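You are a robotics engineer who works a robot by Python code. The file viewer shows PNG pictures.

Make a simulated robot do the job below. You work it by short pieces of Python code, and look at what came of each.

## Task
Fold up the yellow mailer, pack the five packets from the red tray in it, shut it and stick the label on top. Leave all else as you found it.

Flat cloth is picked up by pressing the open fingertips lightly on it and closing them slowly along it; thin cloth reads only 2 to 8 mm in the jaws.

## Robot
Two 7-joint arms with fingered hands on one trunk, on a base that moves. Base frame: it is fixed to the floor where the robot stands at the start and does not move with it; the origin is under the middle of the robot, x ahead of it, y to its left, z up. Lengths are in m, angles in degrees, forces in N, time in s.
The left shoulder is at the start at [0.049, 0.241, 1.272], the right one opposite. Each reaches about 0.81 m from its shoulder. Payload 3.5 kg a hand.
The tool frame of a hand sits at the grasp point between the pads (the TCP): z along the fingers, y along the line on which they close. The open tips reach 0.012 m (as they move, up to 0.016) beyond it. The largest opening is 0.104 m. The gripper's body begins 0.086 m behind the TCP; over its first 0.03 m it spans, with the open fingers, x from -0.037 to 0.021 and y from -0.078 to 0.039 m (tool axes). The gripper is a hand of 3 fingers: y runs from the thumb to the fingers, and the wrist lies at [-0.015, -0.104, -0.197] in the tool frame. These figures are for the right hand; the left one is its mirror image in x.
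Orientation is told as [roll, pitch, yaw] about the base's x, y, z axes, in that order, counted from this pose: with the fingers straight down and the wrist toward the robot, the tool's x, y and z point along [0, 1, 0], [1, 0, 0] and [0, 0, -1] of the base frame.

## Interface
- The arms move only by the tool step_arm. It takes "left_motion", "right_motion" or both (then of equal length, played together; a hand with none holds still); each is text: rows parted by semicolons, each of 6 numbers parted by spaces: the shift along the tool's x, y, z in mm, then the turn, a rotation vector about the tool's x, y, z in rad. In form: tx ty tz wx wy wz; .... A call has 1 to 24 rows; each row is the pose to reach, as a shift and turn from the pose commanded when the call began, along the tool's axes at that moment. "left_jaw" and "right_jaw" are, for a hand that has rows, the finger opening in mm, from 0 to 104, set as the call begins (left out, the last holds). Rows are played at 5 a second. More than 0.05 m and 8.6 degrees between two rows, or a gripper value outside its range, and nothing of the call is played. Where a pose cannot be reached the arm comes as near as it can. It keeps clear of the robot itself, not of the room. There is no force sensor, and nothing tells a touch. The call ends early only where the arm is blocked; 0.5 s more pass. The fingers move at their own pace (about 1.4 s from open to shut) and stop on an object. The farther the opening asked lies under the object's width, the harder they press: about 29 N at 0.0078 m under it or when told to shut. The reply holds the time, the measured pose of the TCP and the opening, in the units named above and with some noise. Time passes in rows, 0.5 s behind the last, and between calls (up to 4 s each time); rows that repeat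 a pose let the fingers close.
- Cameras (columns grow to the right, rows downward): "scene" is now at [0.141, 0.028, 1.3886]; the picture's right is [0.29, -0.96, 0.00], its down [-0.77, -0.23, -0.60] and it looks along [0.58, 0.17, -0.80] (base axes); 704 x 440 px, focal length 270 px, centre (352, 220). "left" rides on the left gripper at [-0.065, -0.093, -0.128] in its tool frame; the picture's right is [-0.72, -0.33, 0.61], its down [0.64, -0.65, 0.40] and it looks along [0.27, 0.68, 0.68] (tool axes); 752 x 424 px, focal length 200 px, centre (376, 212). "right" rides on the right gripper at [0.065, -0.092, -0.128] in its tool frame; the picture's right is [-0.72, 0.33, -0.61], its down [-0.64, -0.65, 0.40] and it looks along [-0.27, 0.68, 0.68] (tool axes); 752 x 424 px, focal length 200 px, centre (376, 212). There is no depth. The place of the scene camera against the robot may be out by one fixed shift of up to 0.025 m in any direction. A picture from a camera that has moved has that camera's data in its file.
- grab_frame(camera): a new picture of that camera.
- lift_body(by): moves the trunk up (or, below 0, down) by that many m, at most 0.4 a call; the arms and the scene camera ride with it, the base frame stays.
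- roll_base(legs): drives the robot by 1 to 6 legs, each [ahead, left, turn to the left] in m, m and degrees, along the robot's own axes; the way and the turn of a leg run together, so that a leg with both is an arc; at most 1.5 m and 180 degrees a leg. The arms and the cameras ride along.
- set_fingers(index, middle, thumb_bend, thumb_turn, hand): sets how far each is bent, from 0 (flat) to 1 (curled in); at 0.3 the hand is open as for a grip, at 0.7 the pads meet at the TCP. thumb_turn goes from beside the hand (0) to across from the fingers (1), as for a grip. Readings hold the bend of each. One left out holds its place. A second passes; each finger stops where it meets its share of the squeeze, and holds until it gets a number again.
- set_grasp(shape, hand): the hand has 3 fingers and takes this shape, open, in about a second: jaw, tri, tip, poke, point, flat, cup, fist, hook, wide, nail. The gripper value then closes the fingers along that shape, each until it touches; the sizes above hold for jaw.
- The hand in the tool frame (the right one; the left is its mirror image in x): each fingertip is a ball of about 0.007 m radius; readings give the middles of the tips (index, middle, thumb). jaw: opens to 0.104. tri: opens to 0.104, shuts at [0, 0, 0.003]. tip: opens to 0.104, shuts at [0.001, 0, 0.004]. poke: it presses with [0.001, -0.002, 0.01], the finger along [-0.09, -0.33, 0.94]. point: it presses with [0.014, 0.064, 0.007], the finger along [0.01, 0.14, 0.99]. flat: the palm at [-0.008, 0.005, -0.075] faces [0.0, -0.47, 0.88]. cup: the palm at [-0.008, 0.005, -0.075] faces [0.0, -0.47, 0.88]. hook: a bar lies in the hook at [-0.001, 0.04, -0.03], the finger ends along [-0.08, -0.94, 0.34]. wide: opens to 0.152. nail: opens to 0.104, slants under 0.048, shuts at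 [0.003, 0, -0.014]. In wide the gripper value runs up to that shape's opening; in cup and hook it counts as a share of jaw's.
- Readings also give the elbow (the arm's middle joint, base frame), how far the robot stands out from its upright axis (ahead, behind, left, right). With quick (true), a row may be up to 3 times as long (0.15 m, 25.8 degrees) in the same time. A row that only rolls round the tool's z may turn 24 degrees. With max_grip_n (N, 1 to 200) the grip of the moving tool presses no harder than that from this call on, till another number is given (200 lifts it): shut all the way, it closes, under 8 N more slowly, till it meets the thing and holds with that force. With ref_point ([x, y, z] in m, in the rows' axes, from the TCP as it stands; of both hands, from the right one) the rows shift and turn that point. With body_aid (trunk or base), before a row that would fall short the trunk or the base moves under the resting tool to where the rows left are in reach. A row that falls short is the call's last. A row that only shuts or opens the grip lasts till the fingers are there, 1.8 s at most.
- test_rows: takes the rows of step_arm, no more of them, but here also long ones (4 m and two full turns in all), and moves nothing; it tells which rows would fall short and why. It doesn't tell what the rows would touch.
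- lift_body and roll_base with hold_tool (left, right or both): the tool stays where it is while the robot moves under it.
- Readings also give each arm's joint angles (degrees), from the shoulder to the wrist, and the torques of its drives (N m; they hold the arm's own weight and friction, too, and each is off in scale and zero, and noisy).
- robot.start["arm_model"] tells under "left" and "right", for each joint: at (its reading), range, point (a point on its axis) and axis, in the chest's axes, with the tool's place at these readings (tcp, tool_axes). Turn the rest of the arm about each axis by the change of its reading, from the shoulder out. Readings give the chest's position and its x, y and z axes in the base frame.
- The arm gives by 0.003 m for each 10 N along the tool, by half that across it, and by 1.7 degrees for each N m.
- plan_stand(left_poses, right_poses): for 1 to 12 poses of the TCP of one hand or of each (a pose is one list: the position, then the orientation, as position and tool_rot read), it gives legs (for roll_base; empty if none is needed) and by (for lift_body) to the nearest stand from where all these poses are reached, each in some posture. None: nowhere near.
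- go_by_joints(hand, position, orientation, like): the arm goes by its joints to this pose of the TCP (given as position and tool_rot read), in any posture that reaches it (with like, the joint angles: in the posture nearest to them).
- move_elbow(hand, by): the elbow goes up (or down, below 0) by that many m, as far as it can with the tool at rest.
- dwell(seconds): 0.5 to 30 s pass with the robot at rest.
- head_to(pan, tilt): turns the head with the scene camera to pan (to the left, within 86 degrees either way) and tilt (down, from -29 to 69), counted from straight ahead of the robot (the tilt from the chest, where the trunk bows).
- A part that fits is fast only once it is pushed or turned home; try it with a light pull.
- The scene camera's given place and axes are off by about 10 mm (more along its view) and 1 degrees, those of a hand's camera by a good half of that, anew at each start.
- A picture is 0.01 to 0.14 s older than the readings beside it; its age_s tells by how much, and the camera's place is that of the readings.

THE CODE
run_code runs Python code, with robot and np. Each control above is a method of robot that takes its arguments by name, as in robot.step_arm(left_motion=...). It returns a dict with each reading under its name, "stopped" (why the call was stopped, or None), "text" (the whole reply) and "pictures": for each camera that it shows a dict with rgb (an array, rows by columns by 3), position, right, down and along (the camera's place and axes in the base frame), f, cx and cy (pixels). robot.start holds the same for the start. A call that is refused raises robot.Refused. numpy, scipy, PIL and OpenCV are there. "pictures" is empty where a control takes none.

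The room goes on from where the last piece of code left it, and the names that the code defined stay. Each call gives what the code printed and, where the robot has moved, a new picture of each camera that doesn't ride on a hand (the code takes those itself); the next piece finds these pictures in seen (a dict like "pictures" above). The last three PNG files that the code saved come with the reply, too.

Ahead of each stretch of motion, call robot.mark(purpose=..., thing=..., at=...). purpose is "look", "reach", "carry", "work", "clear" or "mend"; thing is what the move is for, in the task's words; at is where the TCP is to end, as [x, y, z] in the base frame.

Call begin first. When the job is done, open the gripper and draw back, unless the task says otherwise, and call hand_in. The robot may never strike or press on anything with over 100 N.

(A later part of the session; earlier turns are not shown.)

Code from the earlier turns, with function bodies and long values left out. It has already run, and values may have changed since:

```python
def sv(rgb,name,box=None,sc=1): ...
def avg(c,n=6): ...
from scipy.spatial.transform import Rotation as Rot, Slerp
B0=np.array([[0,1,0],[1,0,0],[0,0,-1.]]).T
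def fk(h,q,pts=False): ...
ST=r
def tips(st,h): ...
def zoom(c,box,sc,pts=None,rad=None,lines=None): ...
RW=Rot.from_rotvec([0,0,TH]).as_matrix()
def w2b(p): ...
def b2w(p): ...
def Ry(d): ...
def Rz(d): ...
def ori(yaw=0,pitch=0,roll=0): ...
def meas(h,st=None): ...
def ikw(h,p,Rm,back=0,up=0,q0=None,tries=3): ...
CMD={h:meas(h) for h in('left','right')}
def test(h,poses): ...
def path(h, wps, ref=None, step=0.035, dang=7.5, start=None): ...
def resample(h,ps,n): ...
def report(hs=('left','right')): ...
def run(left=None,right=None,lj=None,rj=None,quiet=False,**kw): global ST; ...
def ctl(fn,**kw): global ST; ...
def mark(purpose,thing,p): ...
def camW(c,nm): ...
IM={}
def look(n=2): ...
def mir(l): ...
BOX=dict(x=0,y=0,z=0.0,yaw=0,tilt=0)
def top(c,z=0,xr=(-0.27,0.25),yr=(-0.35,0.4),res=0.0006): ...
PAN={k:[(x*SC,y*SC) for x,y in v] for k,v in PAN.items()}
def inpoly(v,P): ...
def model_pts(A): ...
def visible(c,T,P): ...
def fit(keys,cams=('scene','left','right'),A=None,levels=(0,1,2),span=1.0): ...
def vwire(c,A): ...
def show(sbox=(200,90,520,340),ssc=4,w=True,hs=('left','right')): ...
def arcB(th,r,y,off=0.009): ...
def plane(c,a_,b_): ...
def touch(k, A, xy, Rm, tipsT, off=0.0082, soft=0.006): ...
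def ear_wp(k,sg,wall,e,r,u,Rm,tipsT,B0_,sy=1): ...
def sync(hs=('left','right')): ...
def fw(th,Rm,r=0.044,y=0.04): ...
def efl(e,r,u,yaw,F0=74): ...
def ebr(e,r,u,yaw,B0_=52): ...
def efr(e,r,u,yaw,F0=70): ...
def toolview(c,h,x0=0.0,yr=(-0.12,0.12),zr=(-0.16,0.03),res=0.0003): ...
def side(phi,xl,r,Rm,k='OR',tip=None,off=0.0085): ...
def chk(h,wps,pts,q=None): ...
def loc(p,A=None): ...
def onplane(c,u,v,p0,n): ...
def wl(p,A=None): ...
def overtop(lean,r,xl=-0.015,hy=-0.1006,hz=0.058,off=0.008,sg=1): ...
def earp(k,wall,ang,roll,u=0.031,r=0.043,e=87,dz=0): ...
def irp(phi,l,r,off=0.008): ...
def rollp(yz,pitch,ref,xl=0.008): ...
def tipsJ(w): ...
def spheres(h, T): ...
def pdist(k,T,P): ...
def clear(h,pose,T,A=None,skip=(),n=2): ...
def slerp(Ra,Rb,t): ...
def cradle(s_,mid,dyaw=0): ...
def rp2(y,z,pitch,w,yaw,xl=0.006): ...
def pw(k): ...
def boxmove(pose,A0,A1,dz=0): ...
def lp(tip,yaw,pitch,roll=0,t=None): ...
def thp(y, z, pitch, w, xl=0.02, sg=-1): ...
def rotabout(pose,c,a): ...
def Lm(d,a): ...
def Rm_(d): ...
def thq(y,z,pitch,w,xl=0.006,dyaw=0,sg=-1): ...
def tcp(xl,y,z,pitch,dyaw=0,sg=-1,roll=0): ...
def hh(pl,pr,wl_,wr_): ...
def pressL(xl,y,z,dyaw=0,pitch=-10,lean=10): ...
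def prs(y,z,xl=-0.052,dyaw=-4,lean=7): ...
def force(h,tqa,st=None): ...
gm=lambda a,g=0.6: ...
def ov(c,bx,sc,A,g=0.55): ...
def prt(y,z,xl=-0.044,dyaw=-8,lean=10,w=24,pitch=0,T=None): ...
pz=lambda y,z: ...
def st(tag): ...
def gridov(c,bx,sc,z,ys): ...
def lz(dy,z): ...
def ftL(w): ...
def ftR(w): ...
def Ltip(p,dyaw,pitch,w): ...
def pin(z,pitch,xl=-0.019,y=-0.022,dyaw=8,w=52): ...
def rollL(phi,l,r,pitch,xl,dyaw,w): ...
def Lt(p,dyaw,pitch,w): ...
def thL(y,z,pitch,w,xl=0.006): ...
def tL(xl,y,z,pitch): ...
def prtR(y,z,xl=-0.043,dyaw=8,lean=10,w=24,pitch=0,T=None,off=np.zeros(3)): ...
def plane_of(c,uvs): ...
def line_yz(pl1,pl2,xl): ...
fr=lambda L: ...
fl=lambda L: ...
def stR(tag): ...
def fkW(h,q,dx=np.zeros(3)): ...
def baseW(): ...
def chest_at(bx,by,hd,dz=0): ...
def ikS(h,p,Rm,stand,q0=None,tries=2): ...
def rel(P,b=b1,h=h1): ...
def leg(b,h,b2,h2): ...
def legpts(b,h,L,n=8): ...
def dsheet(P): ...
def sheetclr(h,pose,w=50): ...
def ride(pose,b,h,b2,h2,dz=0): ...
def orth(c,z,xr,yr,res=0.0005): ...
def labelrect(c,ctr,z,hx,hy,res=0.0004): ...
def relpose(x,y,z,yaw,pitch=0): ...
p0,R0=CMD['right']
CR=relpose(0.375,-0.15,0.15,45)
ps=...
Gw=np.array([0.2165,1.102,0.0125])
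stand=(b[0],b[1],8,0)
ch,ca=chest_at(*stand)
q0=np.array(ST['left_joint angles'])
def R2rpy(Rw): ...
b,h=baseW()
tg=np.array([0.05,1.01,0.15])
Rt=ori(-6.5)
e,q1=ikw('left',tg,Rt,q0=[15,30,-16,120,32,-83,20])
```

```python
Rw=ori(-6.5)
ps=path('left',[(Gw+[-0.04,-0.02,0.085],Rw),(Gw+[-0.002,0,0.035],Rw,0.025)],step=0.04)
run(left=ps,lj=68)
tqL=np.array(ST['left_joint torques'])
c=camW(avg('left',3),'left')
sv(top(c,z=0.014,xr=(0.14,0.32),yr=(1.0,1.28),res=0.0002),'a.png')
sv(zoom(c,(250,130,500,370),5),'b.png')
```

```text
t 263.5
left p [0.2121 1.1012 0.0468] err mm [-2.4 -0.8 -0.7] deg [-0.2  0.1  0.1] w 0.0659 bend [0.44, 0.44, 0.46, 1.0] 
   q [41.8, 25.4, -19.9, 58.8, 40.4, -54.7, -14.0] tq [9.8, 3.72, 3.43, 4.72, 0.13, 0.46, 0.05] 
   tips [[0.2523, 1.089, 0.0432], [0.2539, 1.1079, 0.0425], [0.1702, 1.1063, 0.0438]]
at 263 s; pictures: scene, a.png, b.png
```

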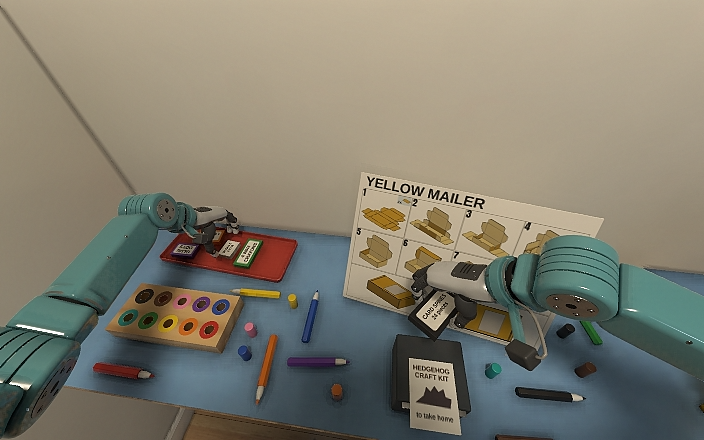

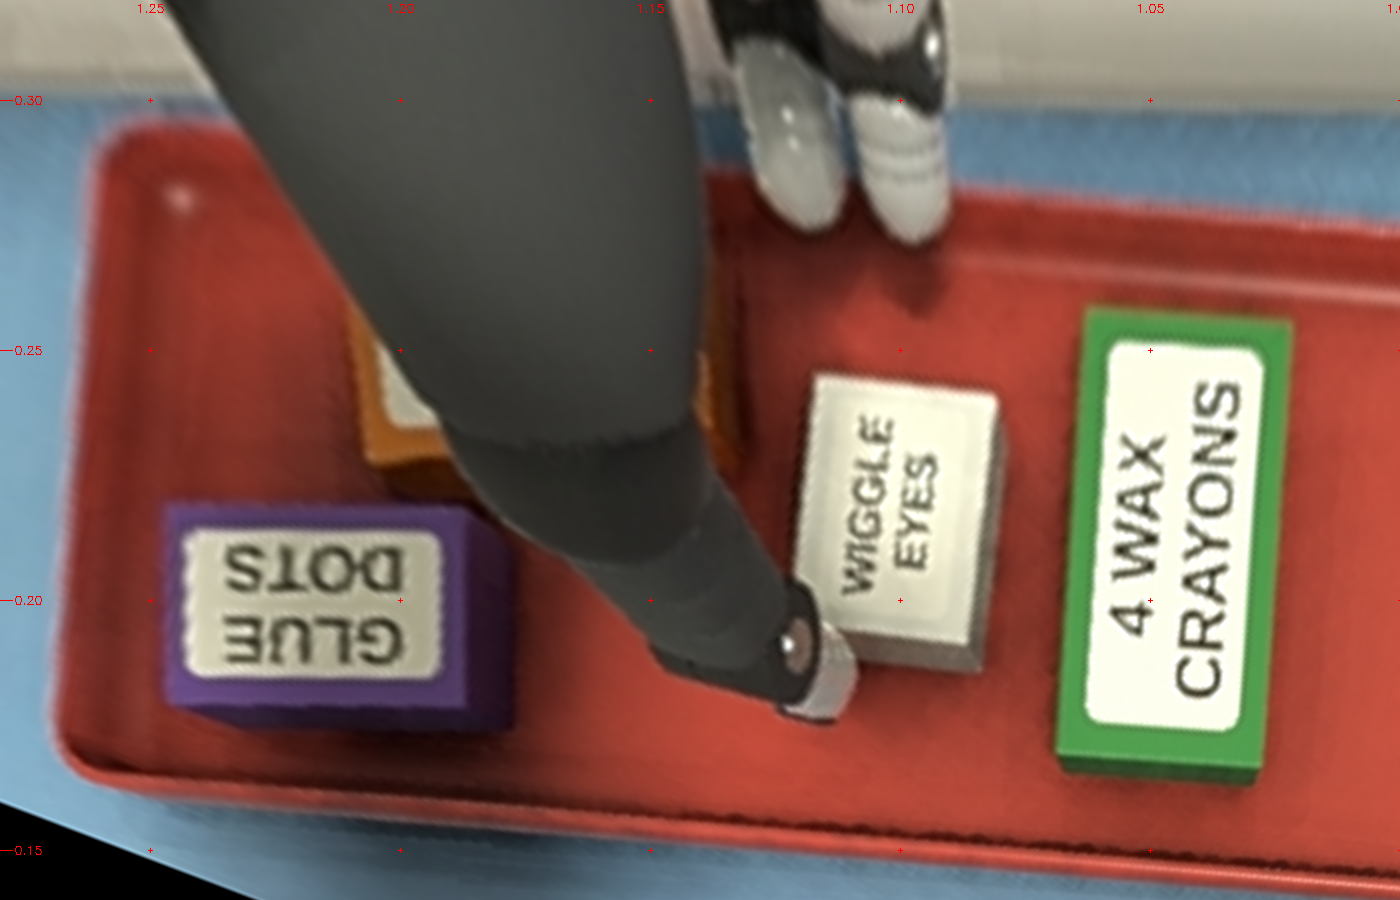

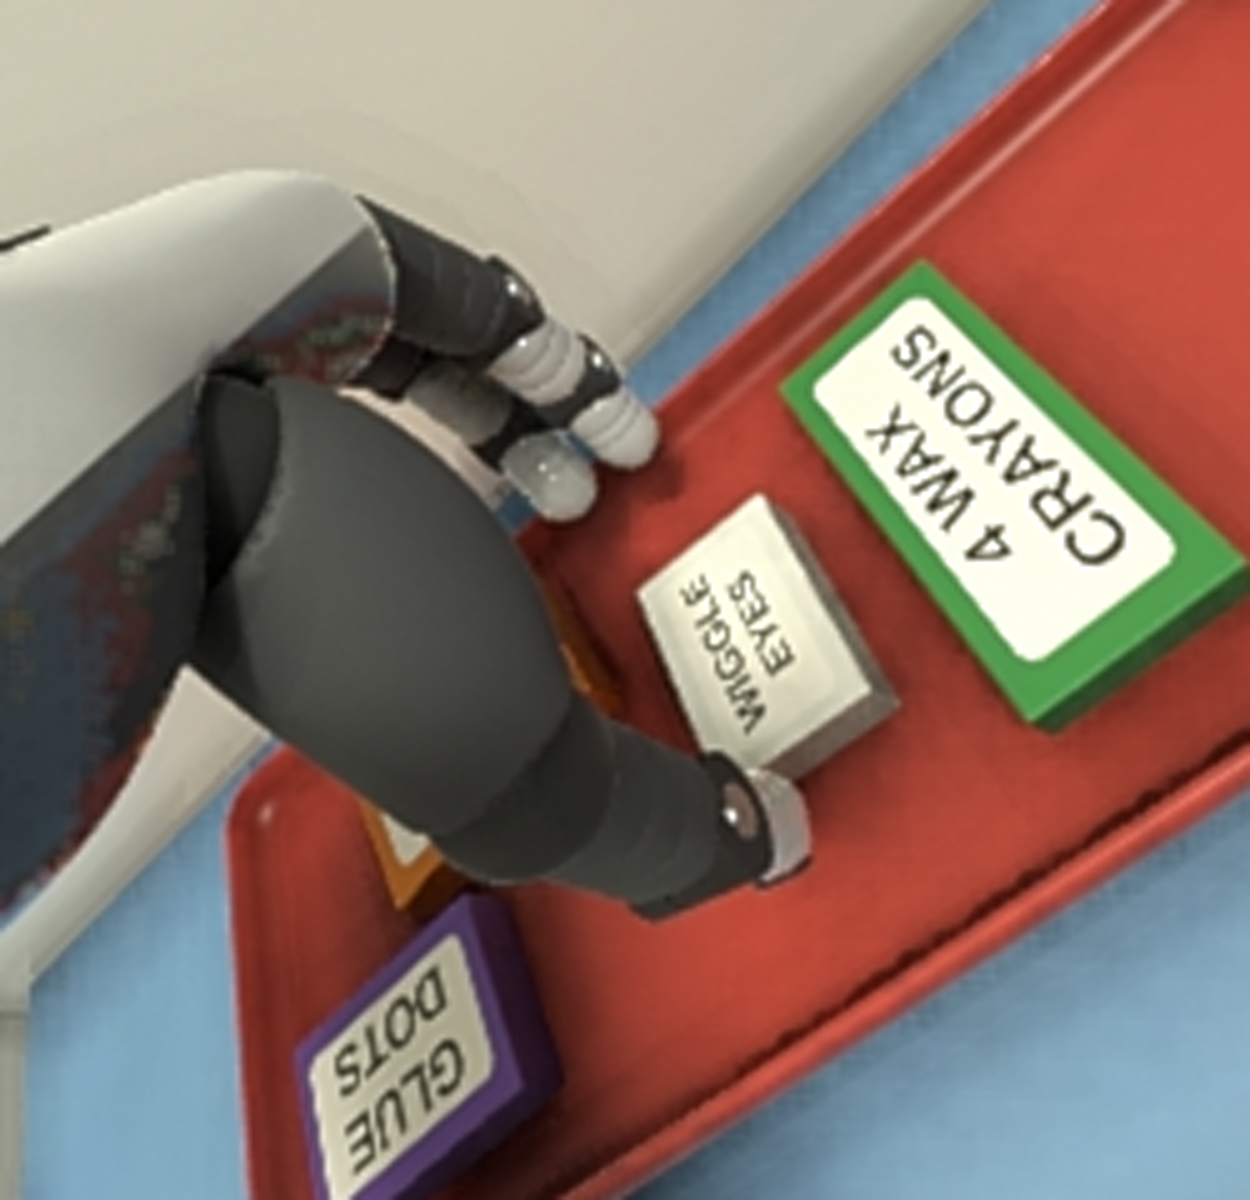

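```python
def pick(h,G,Rm,w,tq,n=15,jw=None):
    J='lj' if h=='left' else 'rj'
    run(**{h:path(h,[(G+[0,0,0.012],Rm,0.015),(G,Rm,0.006)])},**({J:jw} if jw else {}),quiet=True)
    p=meas(h)[0];print('down',p.round(4),'F',force(h,tq),b2w(tips(ST,h)).round(4).tolist())
    if p[2]>G[2]+0.0045: print('too high');return False
    k=int(np.clip(np.ceil((ST[h+'_gripper_width']-w)/0.005),2,5))
    run(**{h:[CMD[h]]*k,J:0},max_grip_n=n,quiet=True);print('closed',ST[h+'_gripper_width'],b2w(tips(ST,h)).round(4).tolist())
    return abs(ST[h+'_gripper_width']-w)<0.005
ok=pick('left',np.array([0.2185,1.1012,0.0122]),Rw,0.0505,tqL,jw=63)
c=camW(avg('left',2),'left');sv(zoom(c,(270,160,480,360),5),'a.png')
if ok:
    p0,R0=CMD['left'];CL=relpose(0.385,0.19,0.15,-14)
    mark('carry','white packet',wl((0.0,0.055,0.012)))
    run(left=path('left',[(p0+[0,0,0.012],R0,0.006),(p0+[-0.002,0,0.04],R0,0.014),(p0+[-0.035,-0.02,0.09],R0,0.03),CL],step=0.04))
    c=camW(avg('left',2),'left');sv(zoom(c,(270,160,480,360),5),'b.png')
```

```text
down [0.2186 1.0994 0.0132] F [ 2.9  0.2 -5.2] [[0.2571, 1.0887, 0.009], [0.2572, 1.1061, 0.0088], [0.1781, 1.1039, 0.0092]]
closed 0.0484 [[0.2481, 1.0901, 0.0107], [0.251, 1.1082, 0.0113], [0.185, 1.1039, 0.0119]]
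t 269.2
left p [0.0017 0.9346 0.1509] err mm [-2.  -1.   0.9] deg [0.  0.  0.2] w 0.0426 bend [0.54, 0.54, 0.53, 1.0] 
   q [10.9, 30.9, -21.4, 137.2, 20.1, -91.9, 26.0] tq [4.89, 3.01, 3.75, 4.05, -0.17, 0.33, 0.03] 
   tips [[0.0276, 0.9261, 0.1469], [0.0308, 0.9427, 0.1468], [-0.0289, 0.9382, 0.1481]]
at 269 s; pictures: scene, a.png, b.png
```

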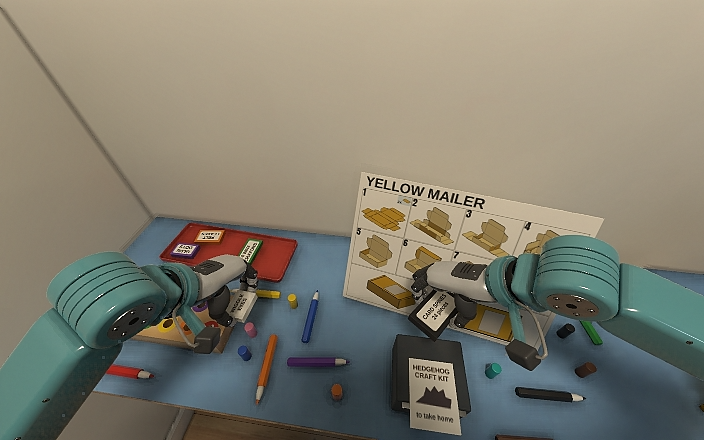

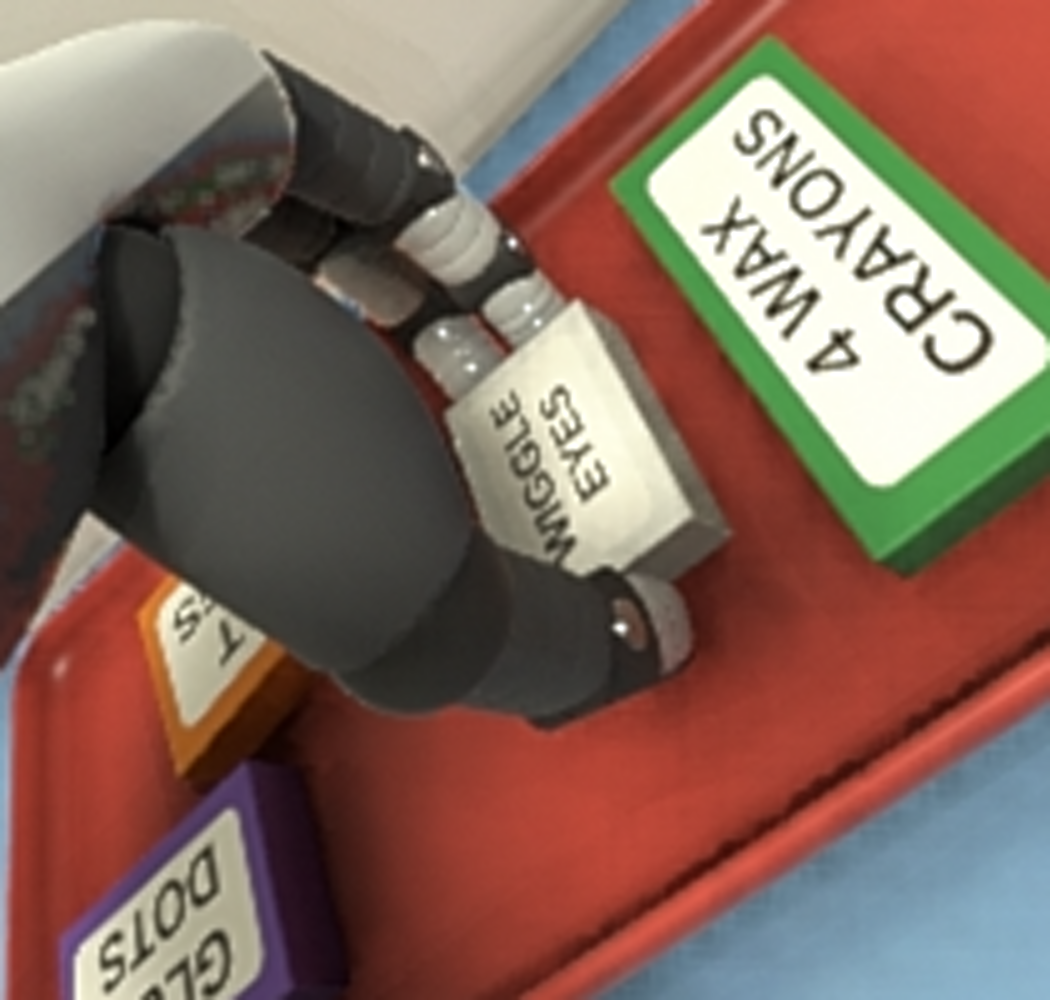

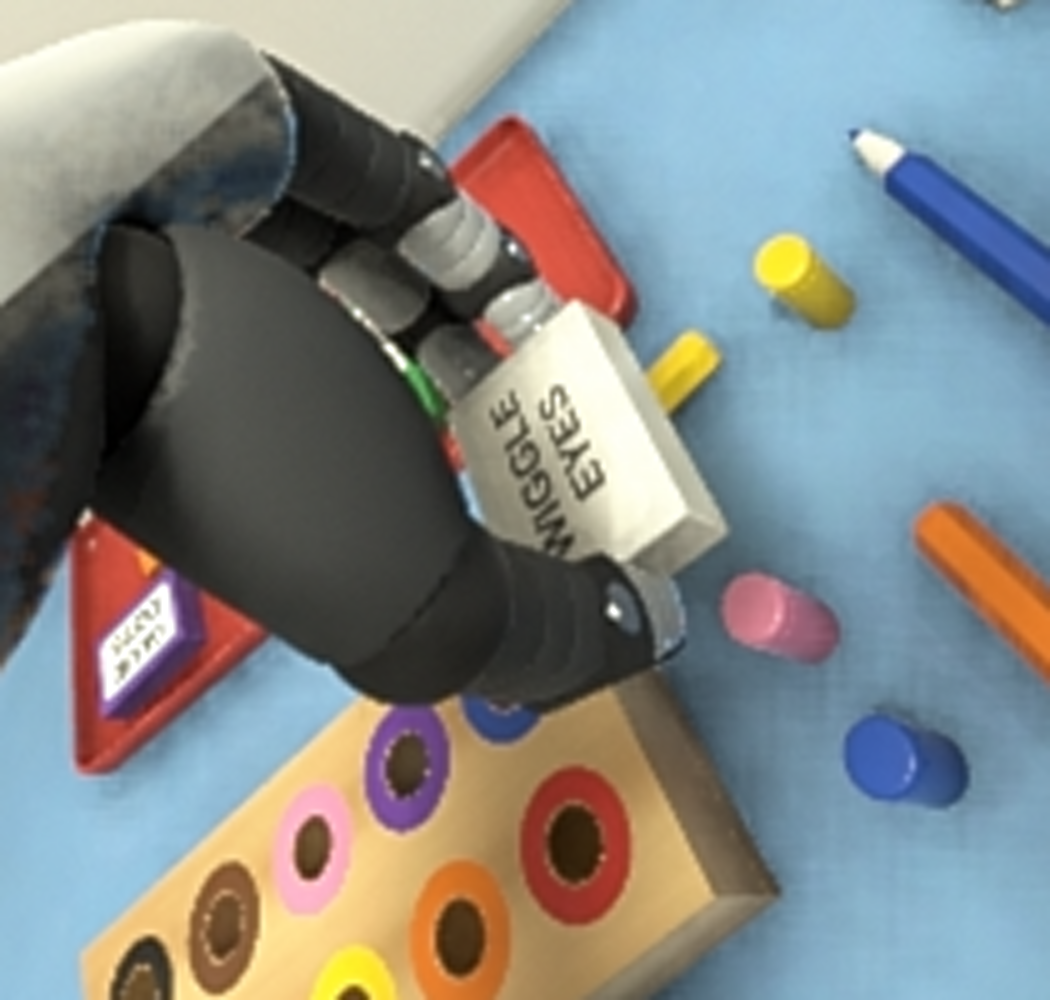

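```python
b,h=baseW()
L1=leg(b,h,(-0.51,0.42),2);L2=leg((-0.51,0.42),2,(-0.50,0.04),0);print(L1,L2)
for bb,hh_ in legpts(b,h,L1,4)+legpts(np.array((-0.51,0.42)),2,L2,8):
    a=ride(CMD['right'],b,h,bb,hh_);l=ride(CMD['left'],b,h,bb,hh_)
    print(bb.round(3),a[0].round(3),sheetclr('right',a),clear('right',a,tipsJ(100),n=1),l[0].round(3),sheetclr('left',l))
PB=(wl((0.004,-0.033,0.0115)),Ry(0)@Rz(BOX['yaw'])@Ry(-4)@ori(90));PWh=(wl((0.003,-0.04,0.0235)),ori(BOX['yaw']))
print(clear('right',PB,tipsJ(57),skip=('base',),n=3),clear('left',PWh,tipsJ(58),skip=('base',),n=3),list(PAN))
for hnd,P in(('right',PB),('left',PWh)):
    e,q,pts=ikS(hnd,*P,(-0.50,0.04,0,0));print(hnd,round(e,1),q.round(0))
```

```text
[-0.1786, -0.264, -5.4] [0.0034, -0.3801, -2.0]
[-0.354  0.698] [0.037 0.594 0.149] 0.079 [(138.7, 'thumb', 'desk')] [0.004 0.936 0.15 ] 0.204
[-0.39   0.627] [-0.002  0.514  0.149] 0.099 [(138.7, 'thumb', 'desk')] [-0.027  0.856  0.15 ] 0.18
[-0.429  0.557] [-0.043  0.435  0.149] 0.122 [(138.7, 'thumb', 'desk')] [-0.06   0.778  0.15 ] 0.19
[-0.468  0.488] [-0.086  0.357  0.149] 0.147 [(138.7, 'thumb', 'desk')] [-0.095  0.7    0.15 ] 0.208
[-0.51  0.42] [-0.131  0.28   0.149] 0.195 [(138.9, 'mid', 'desk')] [-0.132  0.623  0.15 ] 0.227
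[-0.51  0.42] [-0.131  0.28   0.149] 0.195 [(138.9, 'mid', 'desk')] [-0.132  0.623  0.15 ] 0.227
[-0.508  0.373] [-0.129  0.231  0.149] 0.213 [(138.9, 'mid', 'desk')] [-0.129  0.574  0.15 ] 0.216
[-0.506  0.325] [-0.128  0.182  0.149] 0.238 [(100.1, 'mid', 'DL')] [-0.126  0.525  0.15 ] 0.206
[-0.505  0.278] [-0.127  0.133  0.149] 0.27 [(65.9, 'mid', 'DL')] [-0.124  0.476  0.15 ] 0.195
[-0.503  0.23 ] [-0.127  0.084  0.149] 0.307 [(56.6, 'mid', 'DL')] [-0.122  0.427  0.15 ] 0.185
[-0.502  0.183] [-0.126  0.035  0.149] 0.346 [(74.6, 'mid', 'DL')] [-0.12   0.378  0.15 ] 0.175
[-0.501  0.135] [-0.126 -0.014  0.149] 0.388 [(85.7, 'idx', 'IL')] [-0.118  0.328  0.15 ] 0.173
[-0.5    0.088] [-0.126 -0.064  0.149] 0.431 [(84.5, 'idx', 'F')] [-0.116  0.279  0.15 ] 0.184
[-0.5   0.04] [-0.126 -0.113  0.149] 0.475 [(81.7, 'idx', 'F')] [-0.115  0.23   0.15 ] 0.207
[(1.1, 'idx', 'desk'), (14.7, 'thumb', 'IR'), (14.7, 'thumb', 'SR')] [(12.0, 'mid', 'B'), (12.6, 'mid', 'lid'), (13.5, 'idx', 'desk')] ['base', 'F', 'B', 'lid', 'T', 'DL', 'EBL', 'OL', 'SL', 'IL', 'EFL', 'DR', 'EBR', 'EFR', 'OR', 'SR', 'IR']
right 0.0 [ 41.  20. -44.  69.  73. -74. -80.]
left 0.0 [ 43. -16. -70.  60.  -6. -82.  82.]
at 269 s; pictures: none, as the robot has not moved
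```

```python
mark('carry','black and white packets',PB[0])
ctl('roll_base',legs=[L1,L2]);sync();print(baseW(),ST['t'],ST['left_gripper_width'],ST['right_gripper_width'])
look(2)
B0_=dict(BOX)
fit(['x','y','yaw','B','F'],span=0.8)
show(sbox=(200,130,520,400))
```

```text
(array([-0.5064,  0.0362]), np.float64(-0.6999999999999993)) 273.4 0.0426 0.0474
{'x': -0.0515, 'y': -0.0216, 'z': 0.0, 'yaw': 11.59, 'tilt': 0.0, 'B': 85.15, 'lid': -0.75, 'DL': 11.75, 'DR': -0.45, 'EBL': 90.0, 'EBR': 90.0, 'F': 88.2, 'EFL': 90.0, 'EFR': 90.0, 'OR': 90.0, 'SR': 90.0, 'IR': 90.0, 'OL': 90.0, 'SL': 90.0, 'IL': 90.0}
at 273 s; pictures: scene, a.png, b.png, c.png
```

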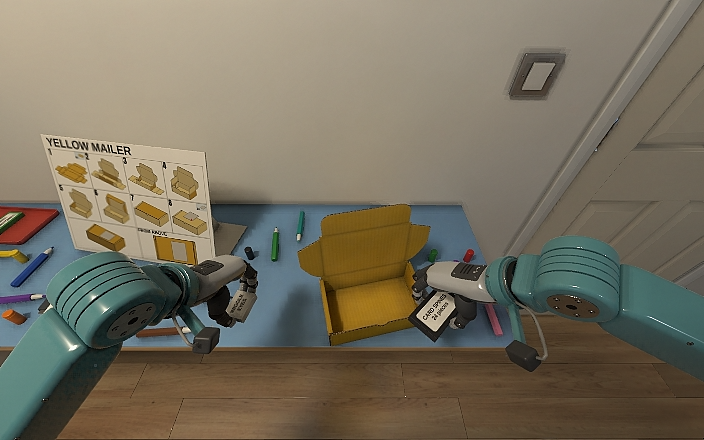

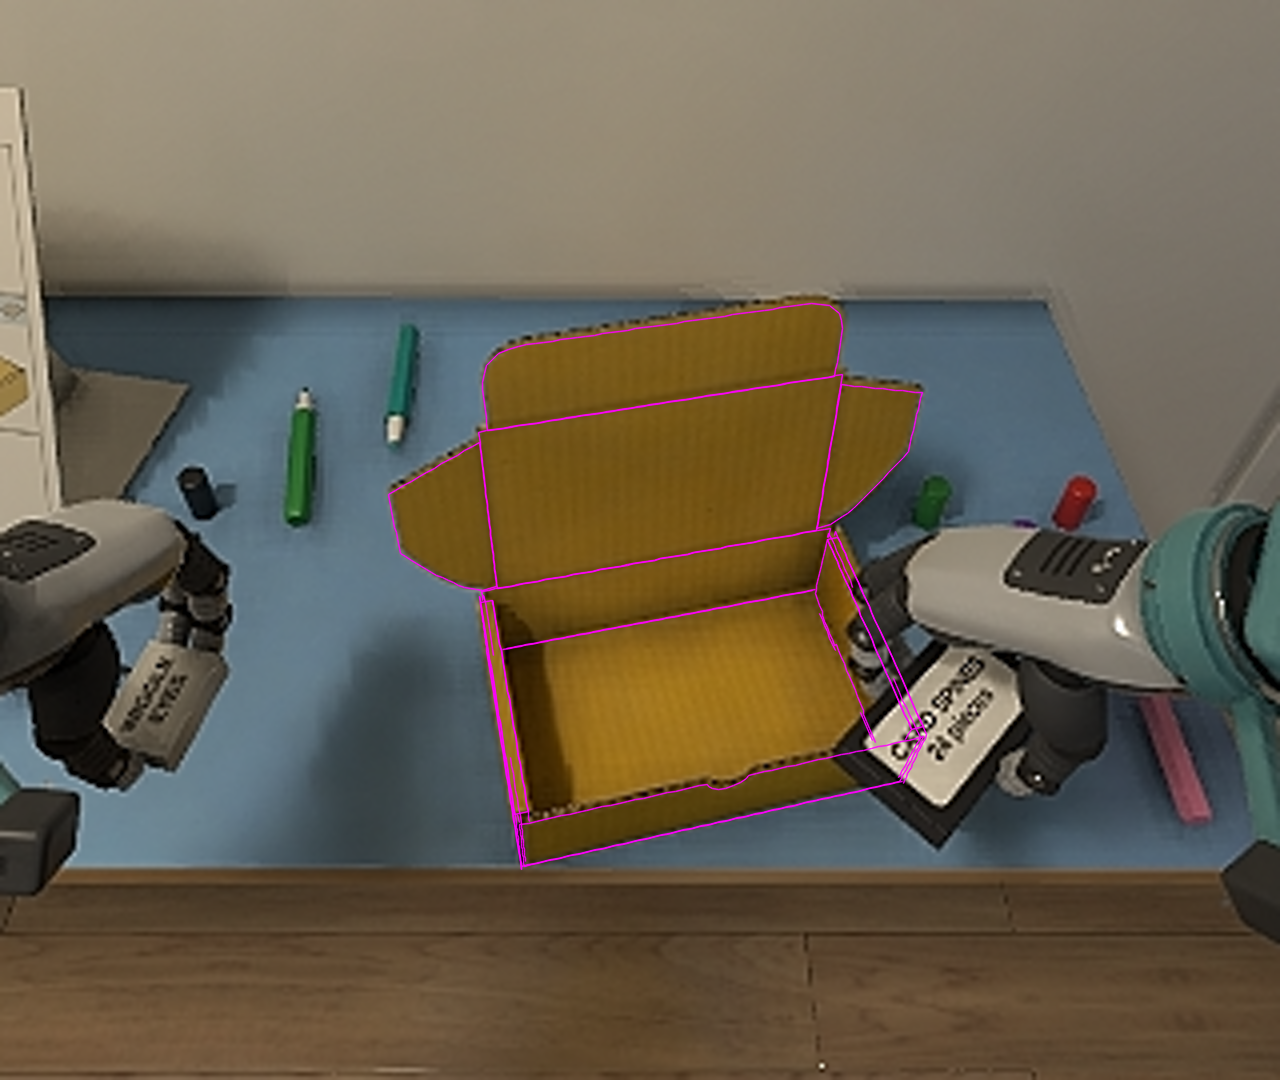

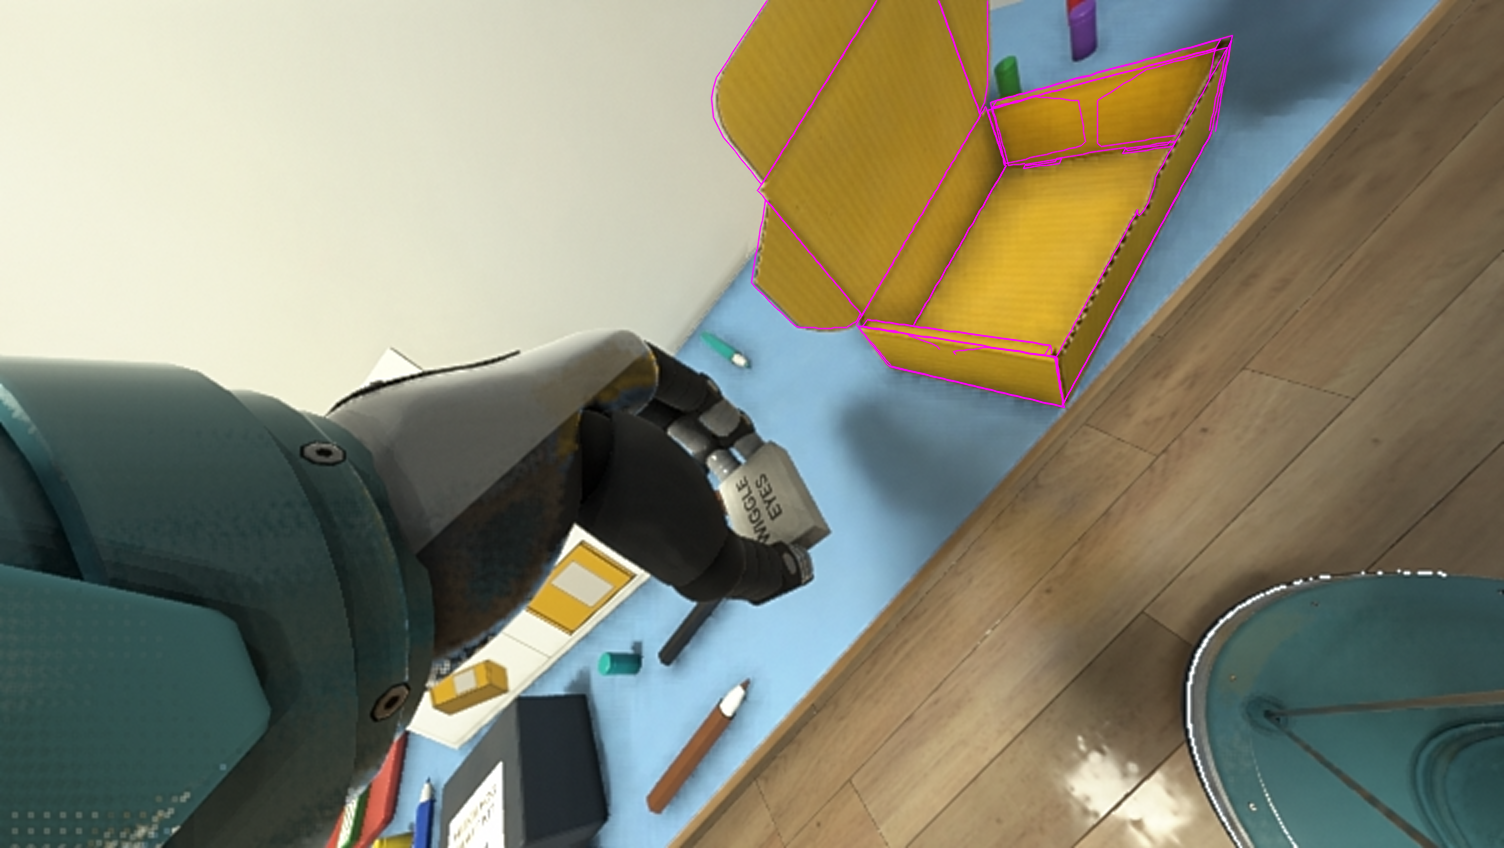

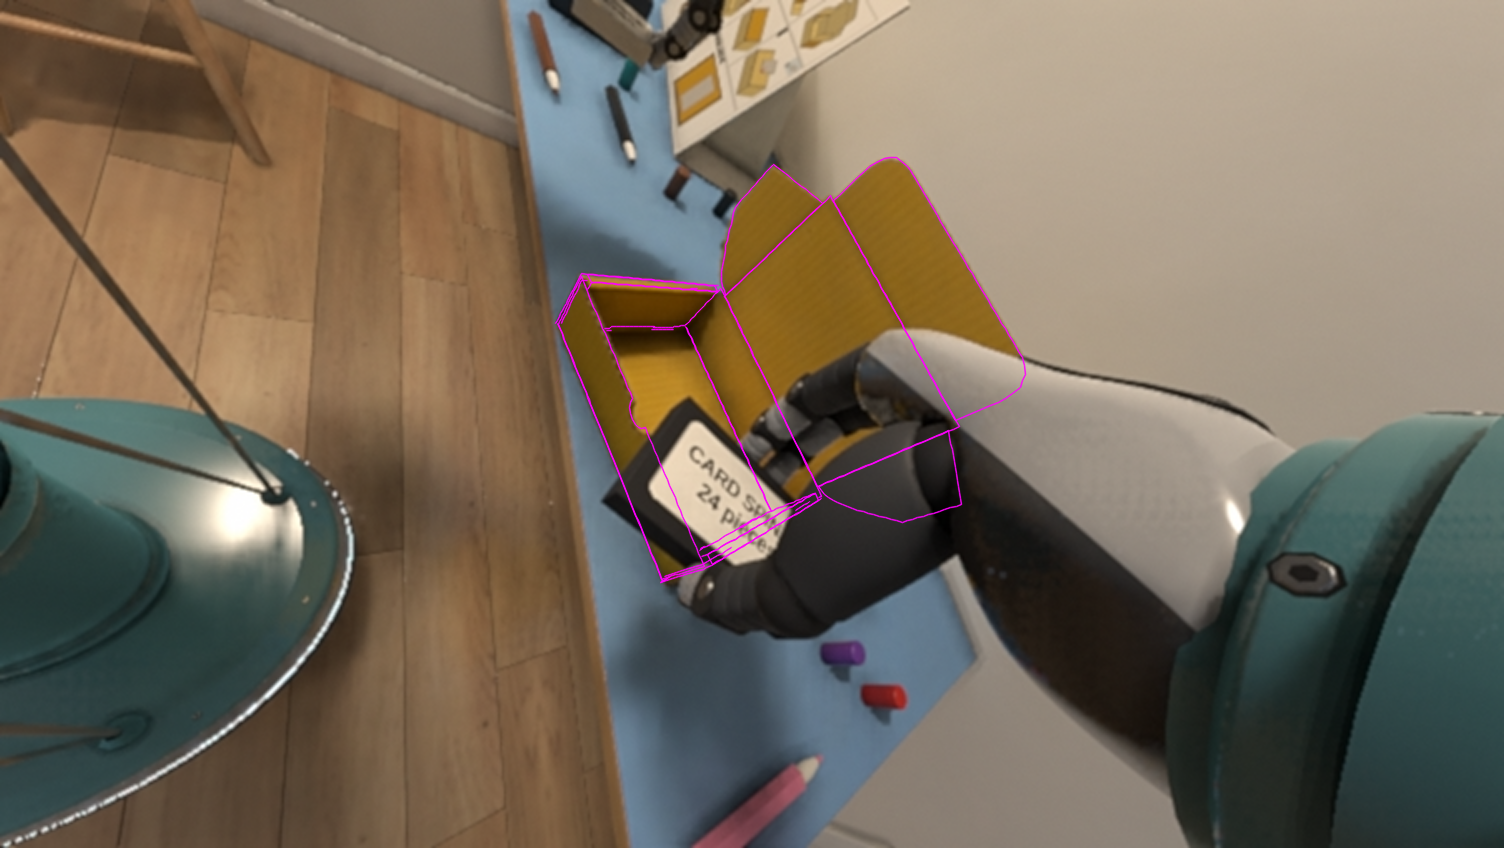

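```python
def boxori(yaw,lean=0): return Rz(BOX['yaw'])@Ry(-lean)@ori(yaw)
Rp=boxori(90,4);PB=wl((0.003,-0.033,0.0125))
p0,R0=CMD['right']
ps=path('right',[(PB+[-0.018,-0.008,0.10],slerp(R0,Rp,0.9)),(PB+[-0.002,0,0.068],Rp,0.02),(PB+[0,0,0.012],Rp,0.018),(PB,Rp,0.006)],step=0.03)
print(min(clear('right',p,tipsJ(52),skip=('base',))[0] for p in ps[:-2]))
mark('carry','black packet',PB)
tqR=np.array(ST['right_joint torques'])
run(right=ps)
c=camW(avg('right',2),'right');sv(zoom(c,(230,130,530,390),4,lines=vwire(c,BOX)),'a.png')
c=camW(avg('left',2),'left');sv(zoom(c,(400,0,660,230),5),'b.png')
```

```text
(14.1, 'idx', 'desk')
t 276.7
right p [-0.0413 -0.0557  0.014 ] err mm [ 0.6 -2.3  1.5] deg [ 0.1  0.  -0.3] w 0.0474 bend [0.51, 0.51, 0.52, 1.0] 
   q [49.2, 23.0, -61.3, 68.0, 84.6, -64.2, -76.6] tq [12.57, 0.71, 3.52, 4.33, 0.44, 0.21, 0.11] 
   tips [[-0.0517, -0.0258, 0.0098], [-0.0363, -0.0225, 0.0111], [-0.0353, -0.0867, 0.0105]]
at 277 s; pictures: scene, a.png, b.png
```

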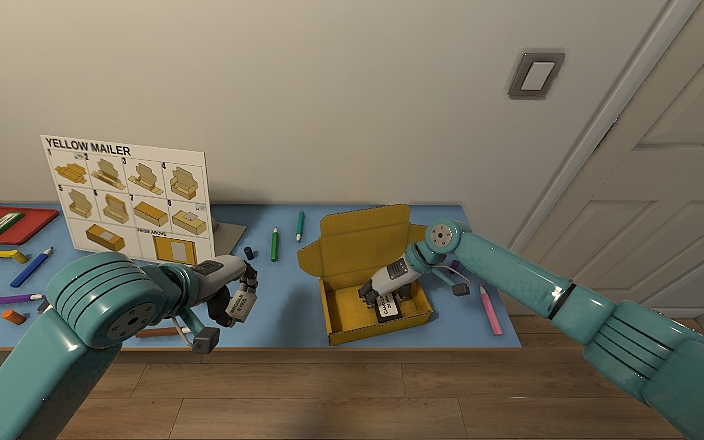

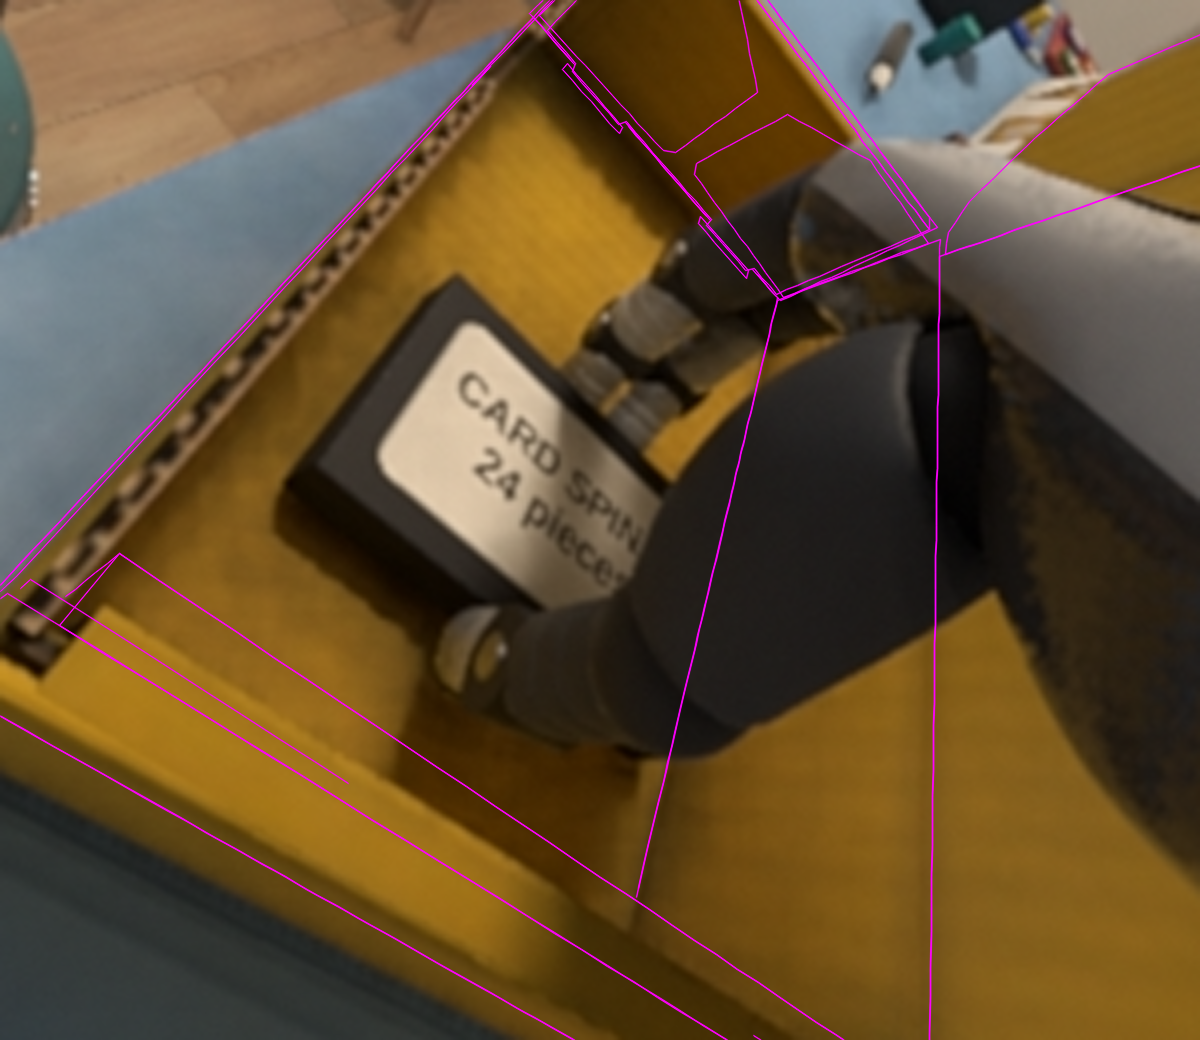

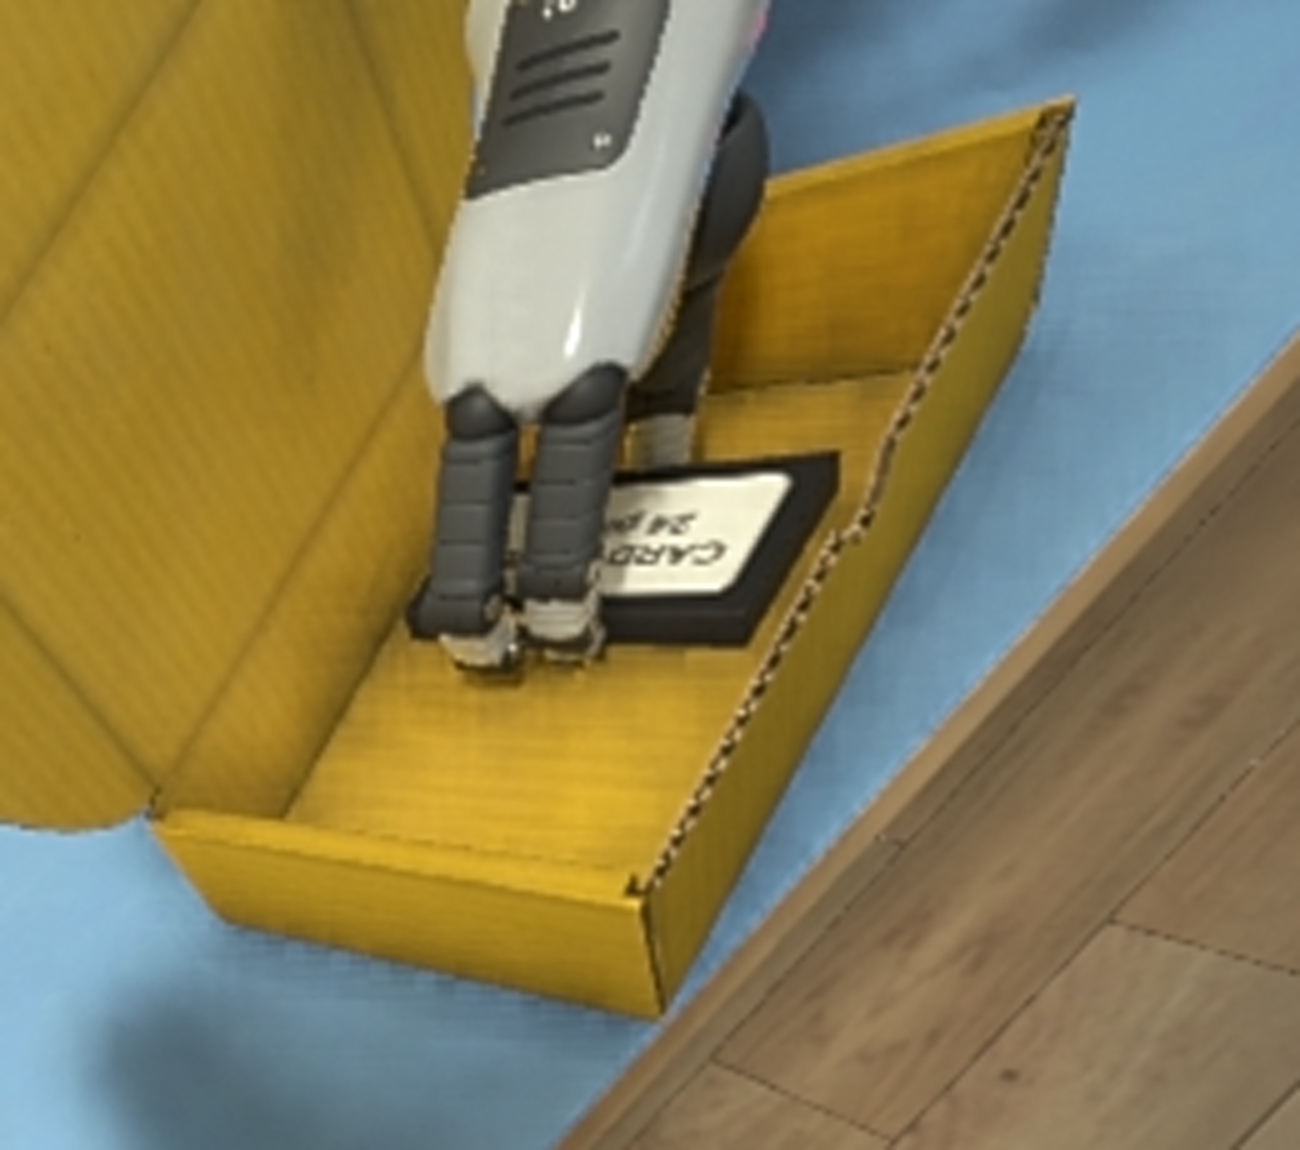

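```python
p0,R0=CMD['right'];d=p0+[0,0,-0.0025]
mark('clear','black packet',relpose(0.375,-0.17,0.15,45)[0])
run(right=[(d,R0)]*2,rj=60,quiet=True)
CR=relpose(0.375,-0.18,0.15,45)
pr=path('right',[(d+[0,0,0.02],R0,0.02),(d+[-0.004,-0.004,0.075],R0,0.03),(d+[-0.04,-0.05,0.12],slerp(R0,CR[1],0.4)),CR],step=0.035)
Rq=boxori(-6);PWp=wl((0.002,-0.039,0.0245));p1,R1=CMD['left']
pl=path('left',[(np.array([-0.10,0.12,0.135]),slerp(R1,Rq,0.5),0.026),(PWp+[-0.015,0.02,0.085],Rq,0.03),(PWp+[-0.002,0,0.055],Rq,0.02)],step=0.03)
n=max(len(pl),len(pr));pl_=resample('left',pl,n);pr_=resample('right',pr,n);print(len(pl),len(pr))
print([hh(a,b,50,60)[0] for a,b in zip(pl_,pr_)],min(clear('left',a,tipsJ(50),skip=('base',))[0] for a in pl_),min(clear('right',a,tipsJ(60),skip=('base',))[0] for a in pr_))
r=test('left',pl_+path('left',[(PWp,Rq)],start=pl_[-1]))
if 'every row' in r['text'] and min(hh(a,b,50,60)[0] for a,b in zip(pl_,pr_))>25:
    mark('carry','white packet',PWp)
    run(left=pl_,right=pr_,rj=56)
    look(2);sv(zoom(IM['scene'],(280,190,480,360),6),'a.png')
    sv(top(IM['right'],z=0.012,xr=(-0.15,0.05),yr=(-0.16,0.12),res=0.00025),'b.png')
    sv(top(IM['left'],z=0.012,xr=(-0.15,0.05),yr=(-0.16,0.12),res=0.00025),'c.png')
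```

```text
12 12
[188.9, 159.1, 133.1, 119.2, 103.6, 89.6, 68.7, 42.2, 15.5, -13.0, -16.8, -13.0] (21.7, 'mid', 'lid') (14.0, 'thumb', 'IR')
every row is in reach
left fingertips at the last pose, as now bent (base frame): [[0.638, 0.013, 0.823], [0.633, 0.029, 0.823], [0.583, -0.004, 0.824]]
at 278 s; pictures: scene
```

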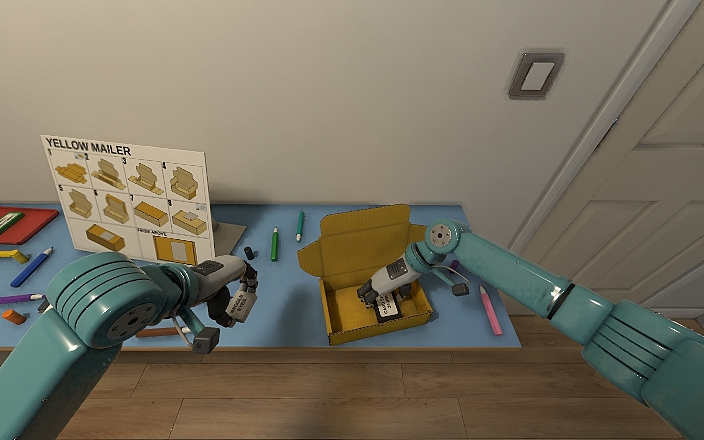

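```python
CR=relpose(0.34,-0.27,0.15,45);print(ikw('right',*CR))
pr=path('right',[(d+[0,0,0.02],R0,0.02),(d+[-0.004,-0.004,0.075],R0,0.03),(d+[-0.04,-0.06,0.12],slerp(R0,CR[1],0.35)),CR],step=0.04)
n=max(len(pl),len(pr));pl_=resample('left',pl,n);pr_=resample('right',pr,n);print(len(pl),len(pr))
m=[hh(a,b,50,60)[0] for a,b in zip(pl_,pr_)];print(m,hh((PWp,Rq),CR,50,56))
r=test('right',pr_)
if 'every row' in r['text'] and min(m)>25:
    mark('carry','white packet',PWp)
    run(left=pl_,right=pr_,rj=56)
    look(2);sv(zoom(IM['scene'],(280,190,480,360),6),'a.png')
    sv(top(IM['right'],z=0.012,xr=(-0.15,0.05),yr=(-0.16,0.12),res=0.00025),'b.png')
    sv(top(IM['left'],z=0.012,xr=(-0.15,0.05),yr=(-0.16,0.12),res=0.00025),'c.png')
```

```text
(np.float64(0.010324493203059037), array([ -8.2562,  52.1459,   3.5552, 133.6785,  62.433 , -70.4808,
       -12.2904]))
12 11
[189.5, 159.8, 133.2, 120.2, 109.9, 100.3, 76.0, 55.3, 37.4, 24.7, 36.2, 52.0] (51.4, 'cam', 'idx')
every row is in reach
right fingertips at the last pose, as now bent (base frame): [[0.555, -0.168, 0.947], [0.57, -0.175, 0.947], [0.526, -0.233, 0.948]]
at 278 s; pictures: scene
```

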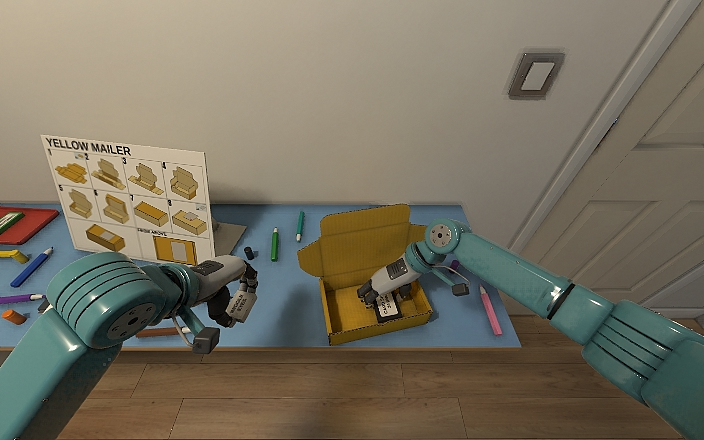

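```python
pl_=resample('left',[CMD['left']]+pl,13);pr_=pr+[pr[-1]]*2
m=[hh(a,b,50,60)[0] for a,b in zip(pl_,pr_)];print(m)
if min(m)>30:
    mark('carry','white packet',PWp)
    run(left=pl_,right=pr_,rj=56)
    look(2);sv(zoom(IM['scene'],(280,190,480,360),6),'a.png')
    sv(top(IM['right'],z=0.012,xr=(-0.15,0.05),yr=(-0.16,0.12),res=0.00025),'b.png')
    sv(top(IM['left'],z=0.012,xr=(-0.15,0.05),yr=(-0.16,0.12),res=0.00025),'c.png')
```

```text
[212.7, 183.0, 157.0, 149.5, 143.8, 129.5, 110.8, 94.7, 82.2, 74.7, 72.6, 61.9, 52.0]
t 281.3
left p [-0.0434 -0.0594  0.0813] err mm [ 0.3 -0.   1.8] deg [0.2 0.1 0. ] w 0.0419 bend [0.54, 0.54, 0.53, 1.0] 
   q [44.7, -8.5, -67.0, 77.5, -1.7, -90.0, 72.0] tq [7.56, -4.16, 3.74, 5.0, -0.6, 0.18, 0.05] 
   tips [[-0.0164, -0.0623, 0.0772], [-0.0166, -0.0454, 0.0772], [-0.0741, -0.0622, 0.0786]]
right p [-0.1702 -0.2386  0.1529] err mm [-0.6 -0.1  2.9] deg [-0.1  0.1  0.1] w 0.0543 bend [0.49, 0.49, 0.5, 1.0] 
   q [25.6, 84.7, -47.1, 134.0, 63.0, -38.7, 7.7] tq [5.94, 6.81, 4.29, 2.84, -0.07, 0.59, 0.13] 
   tips [[-0.1487, -0.21, 0.1487], [-0.1375, -0.2219, 0.149], [-0.1955, -0.2636, 0.15]]
at 281 s; pictures: scene, a.png, b.png, c.png
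```

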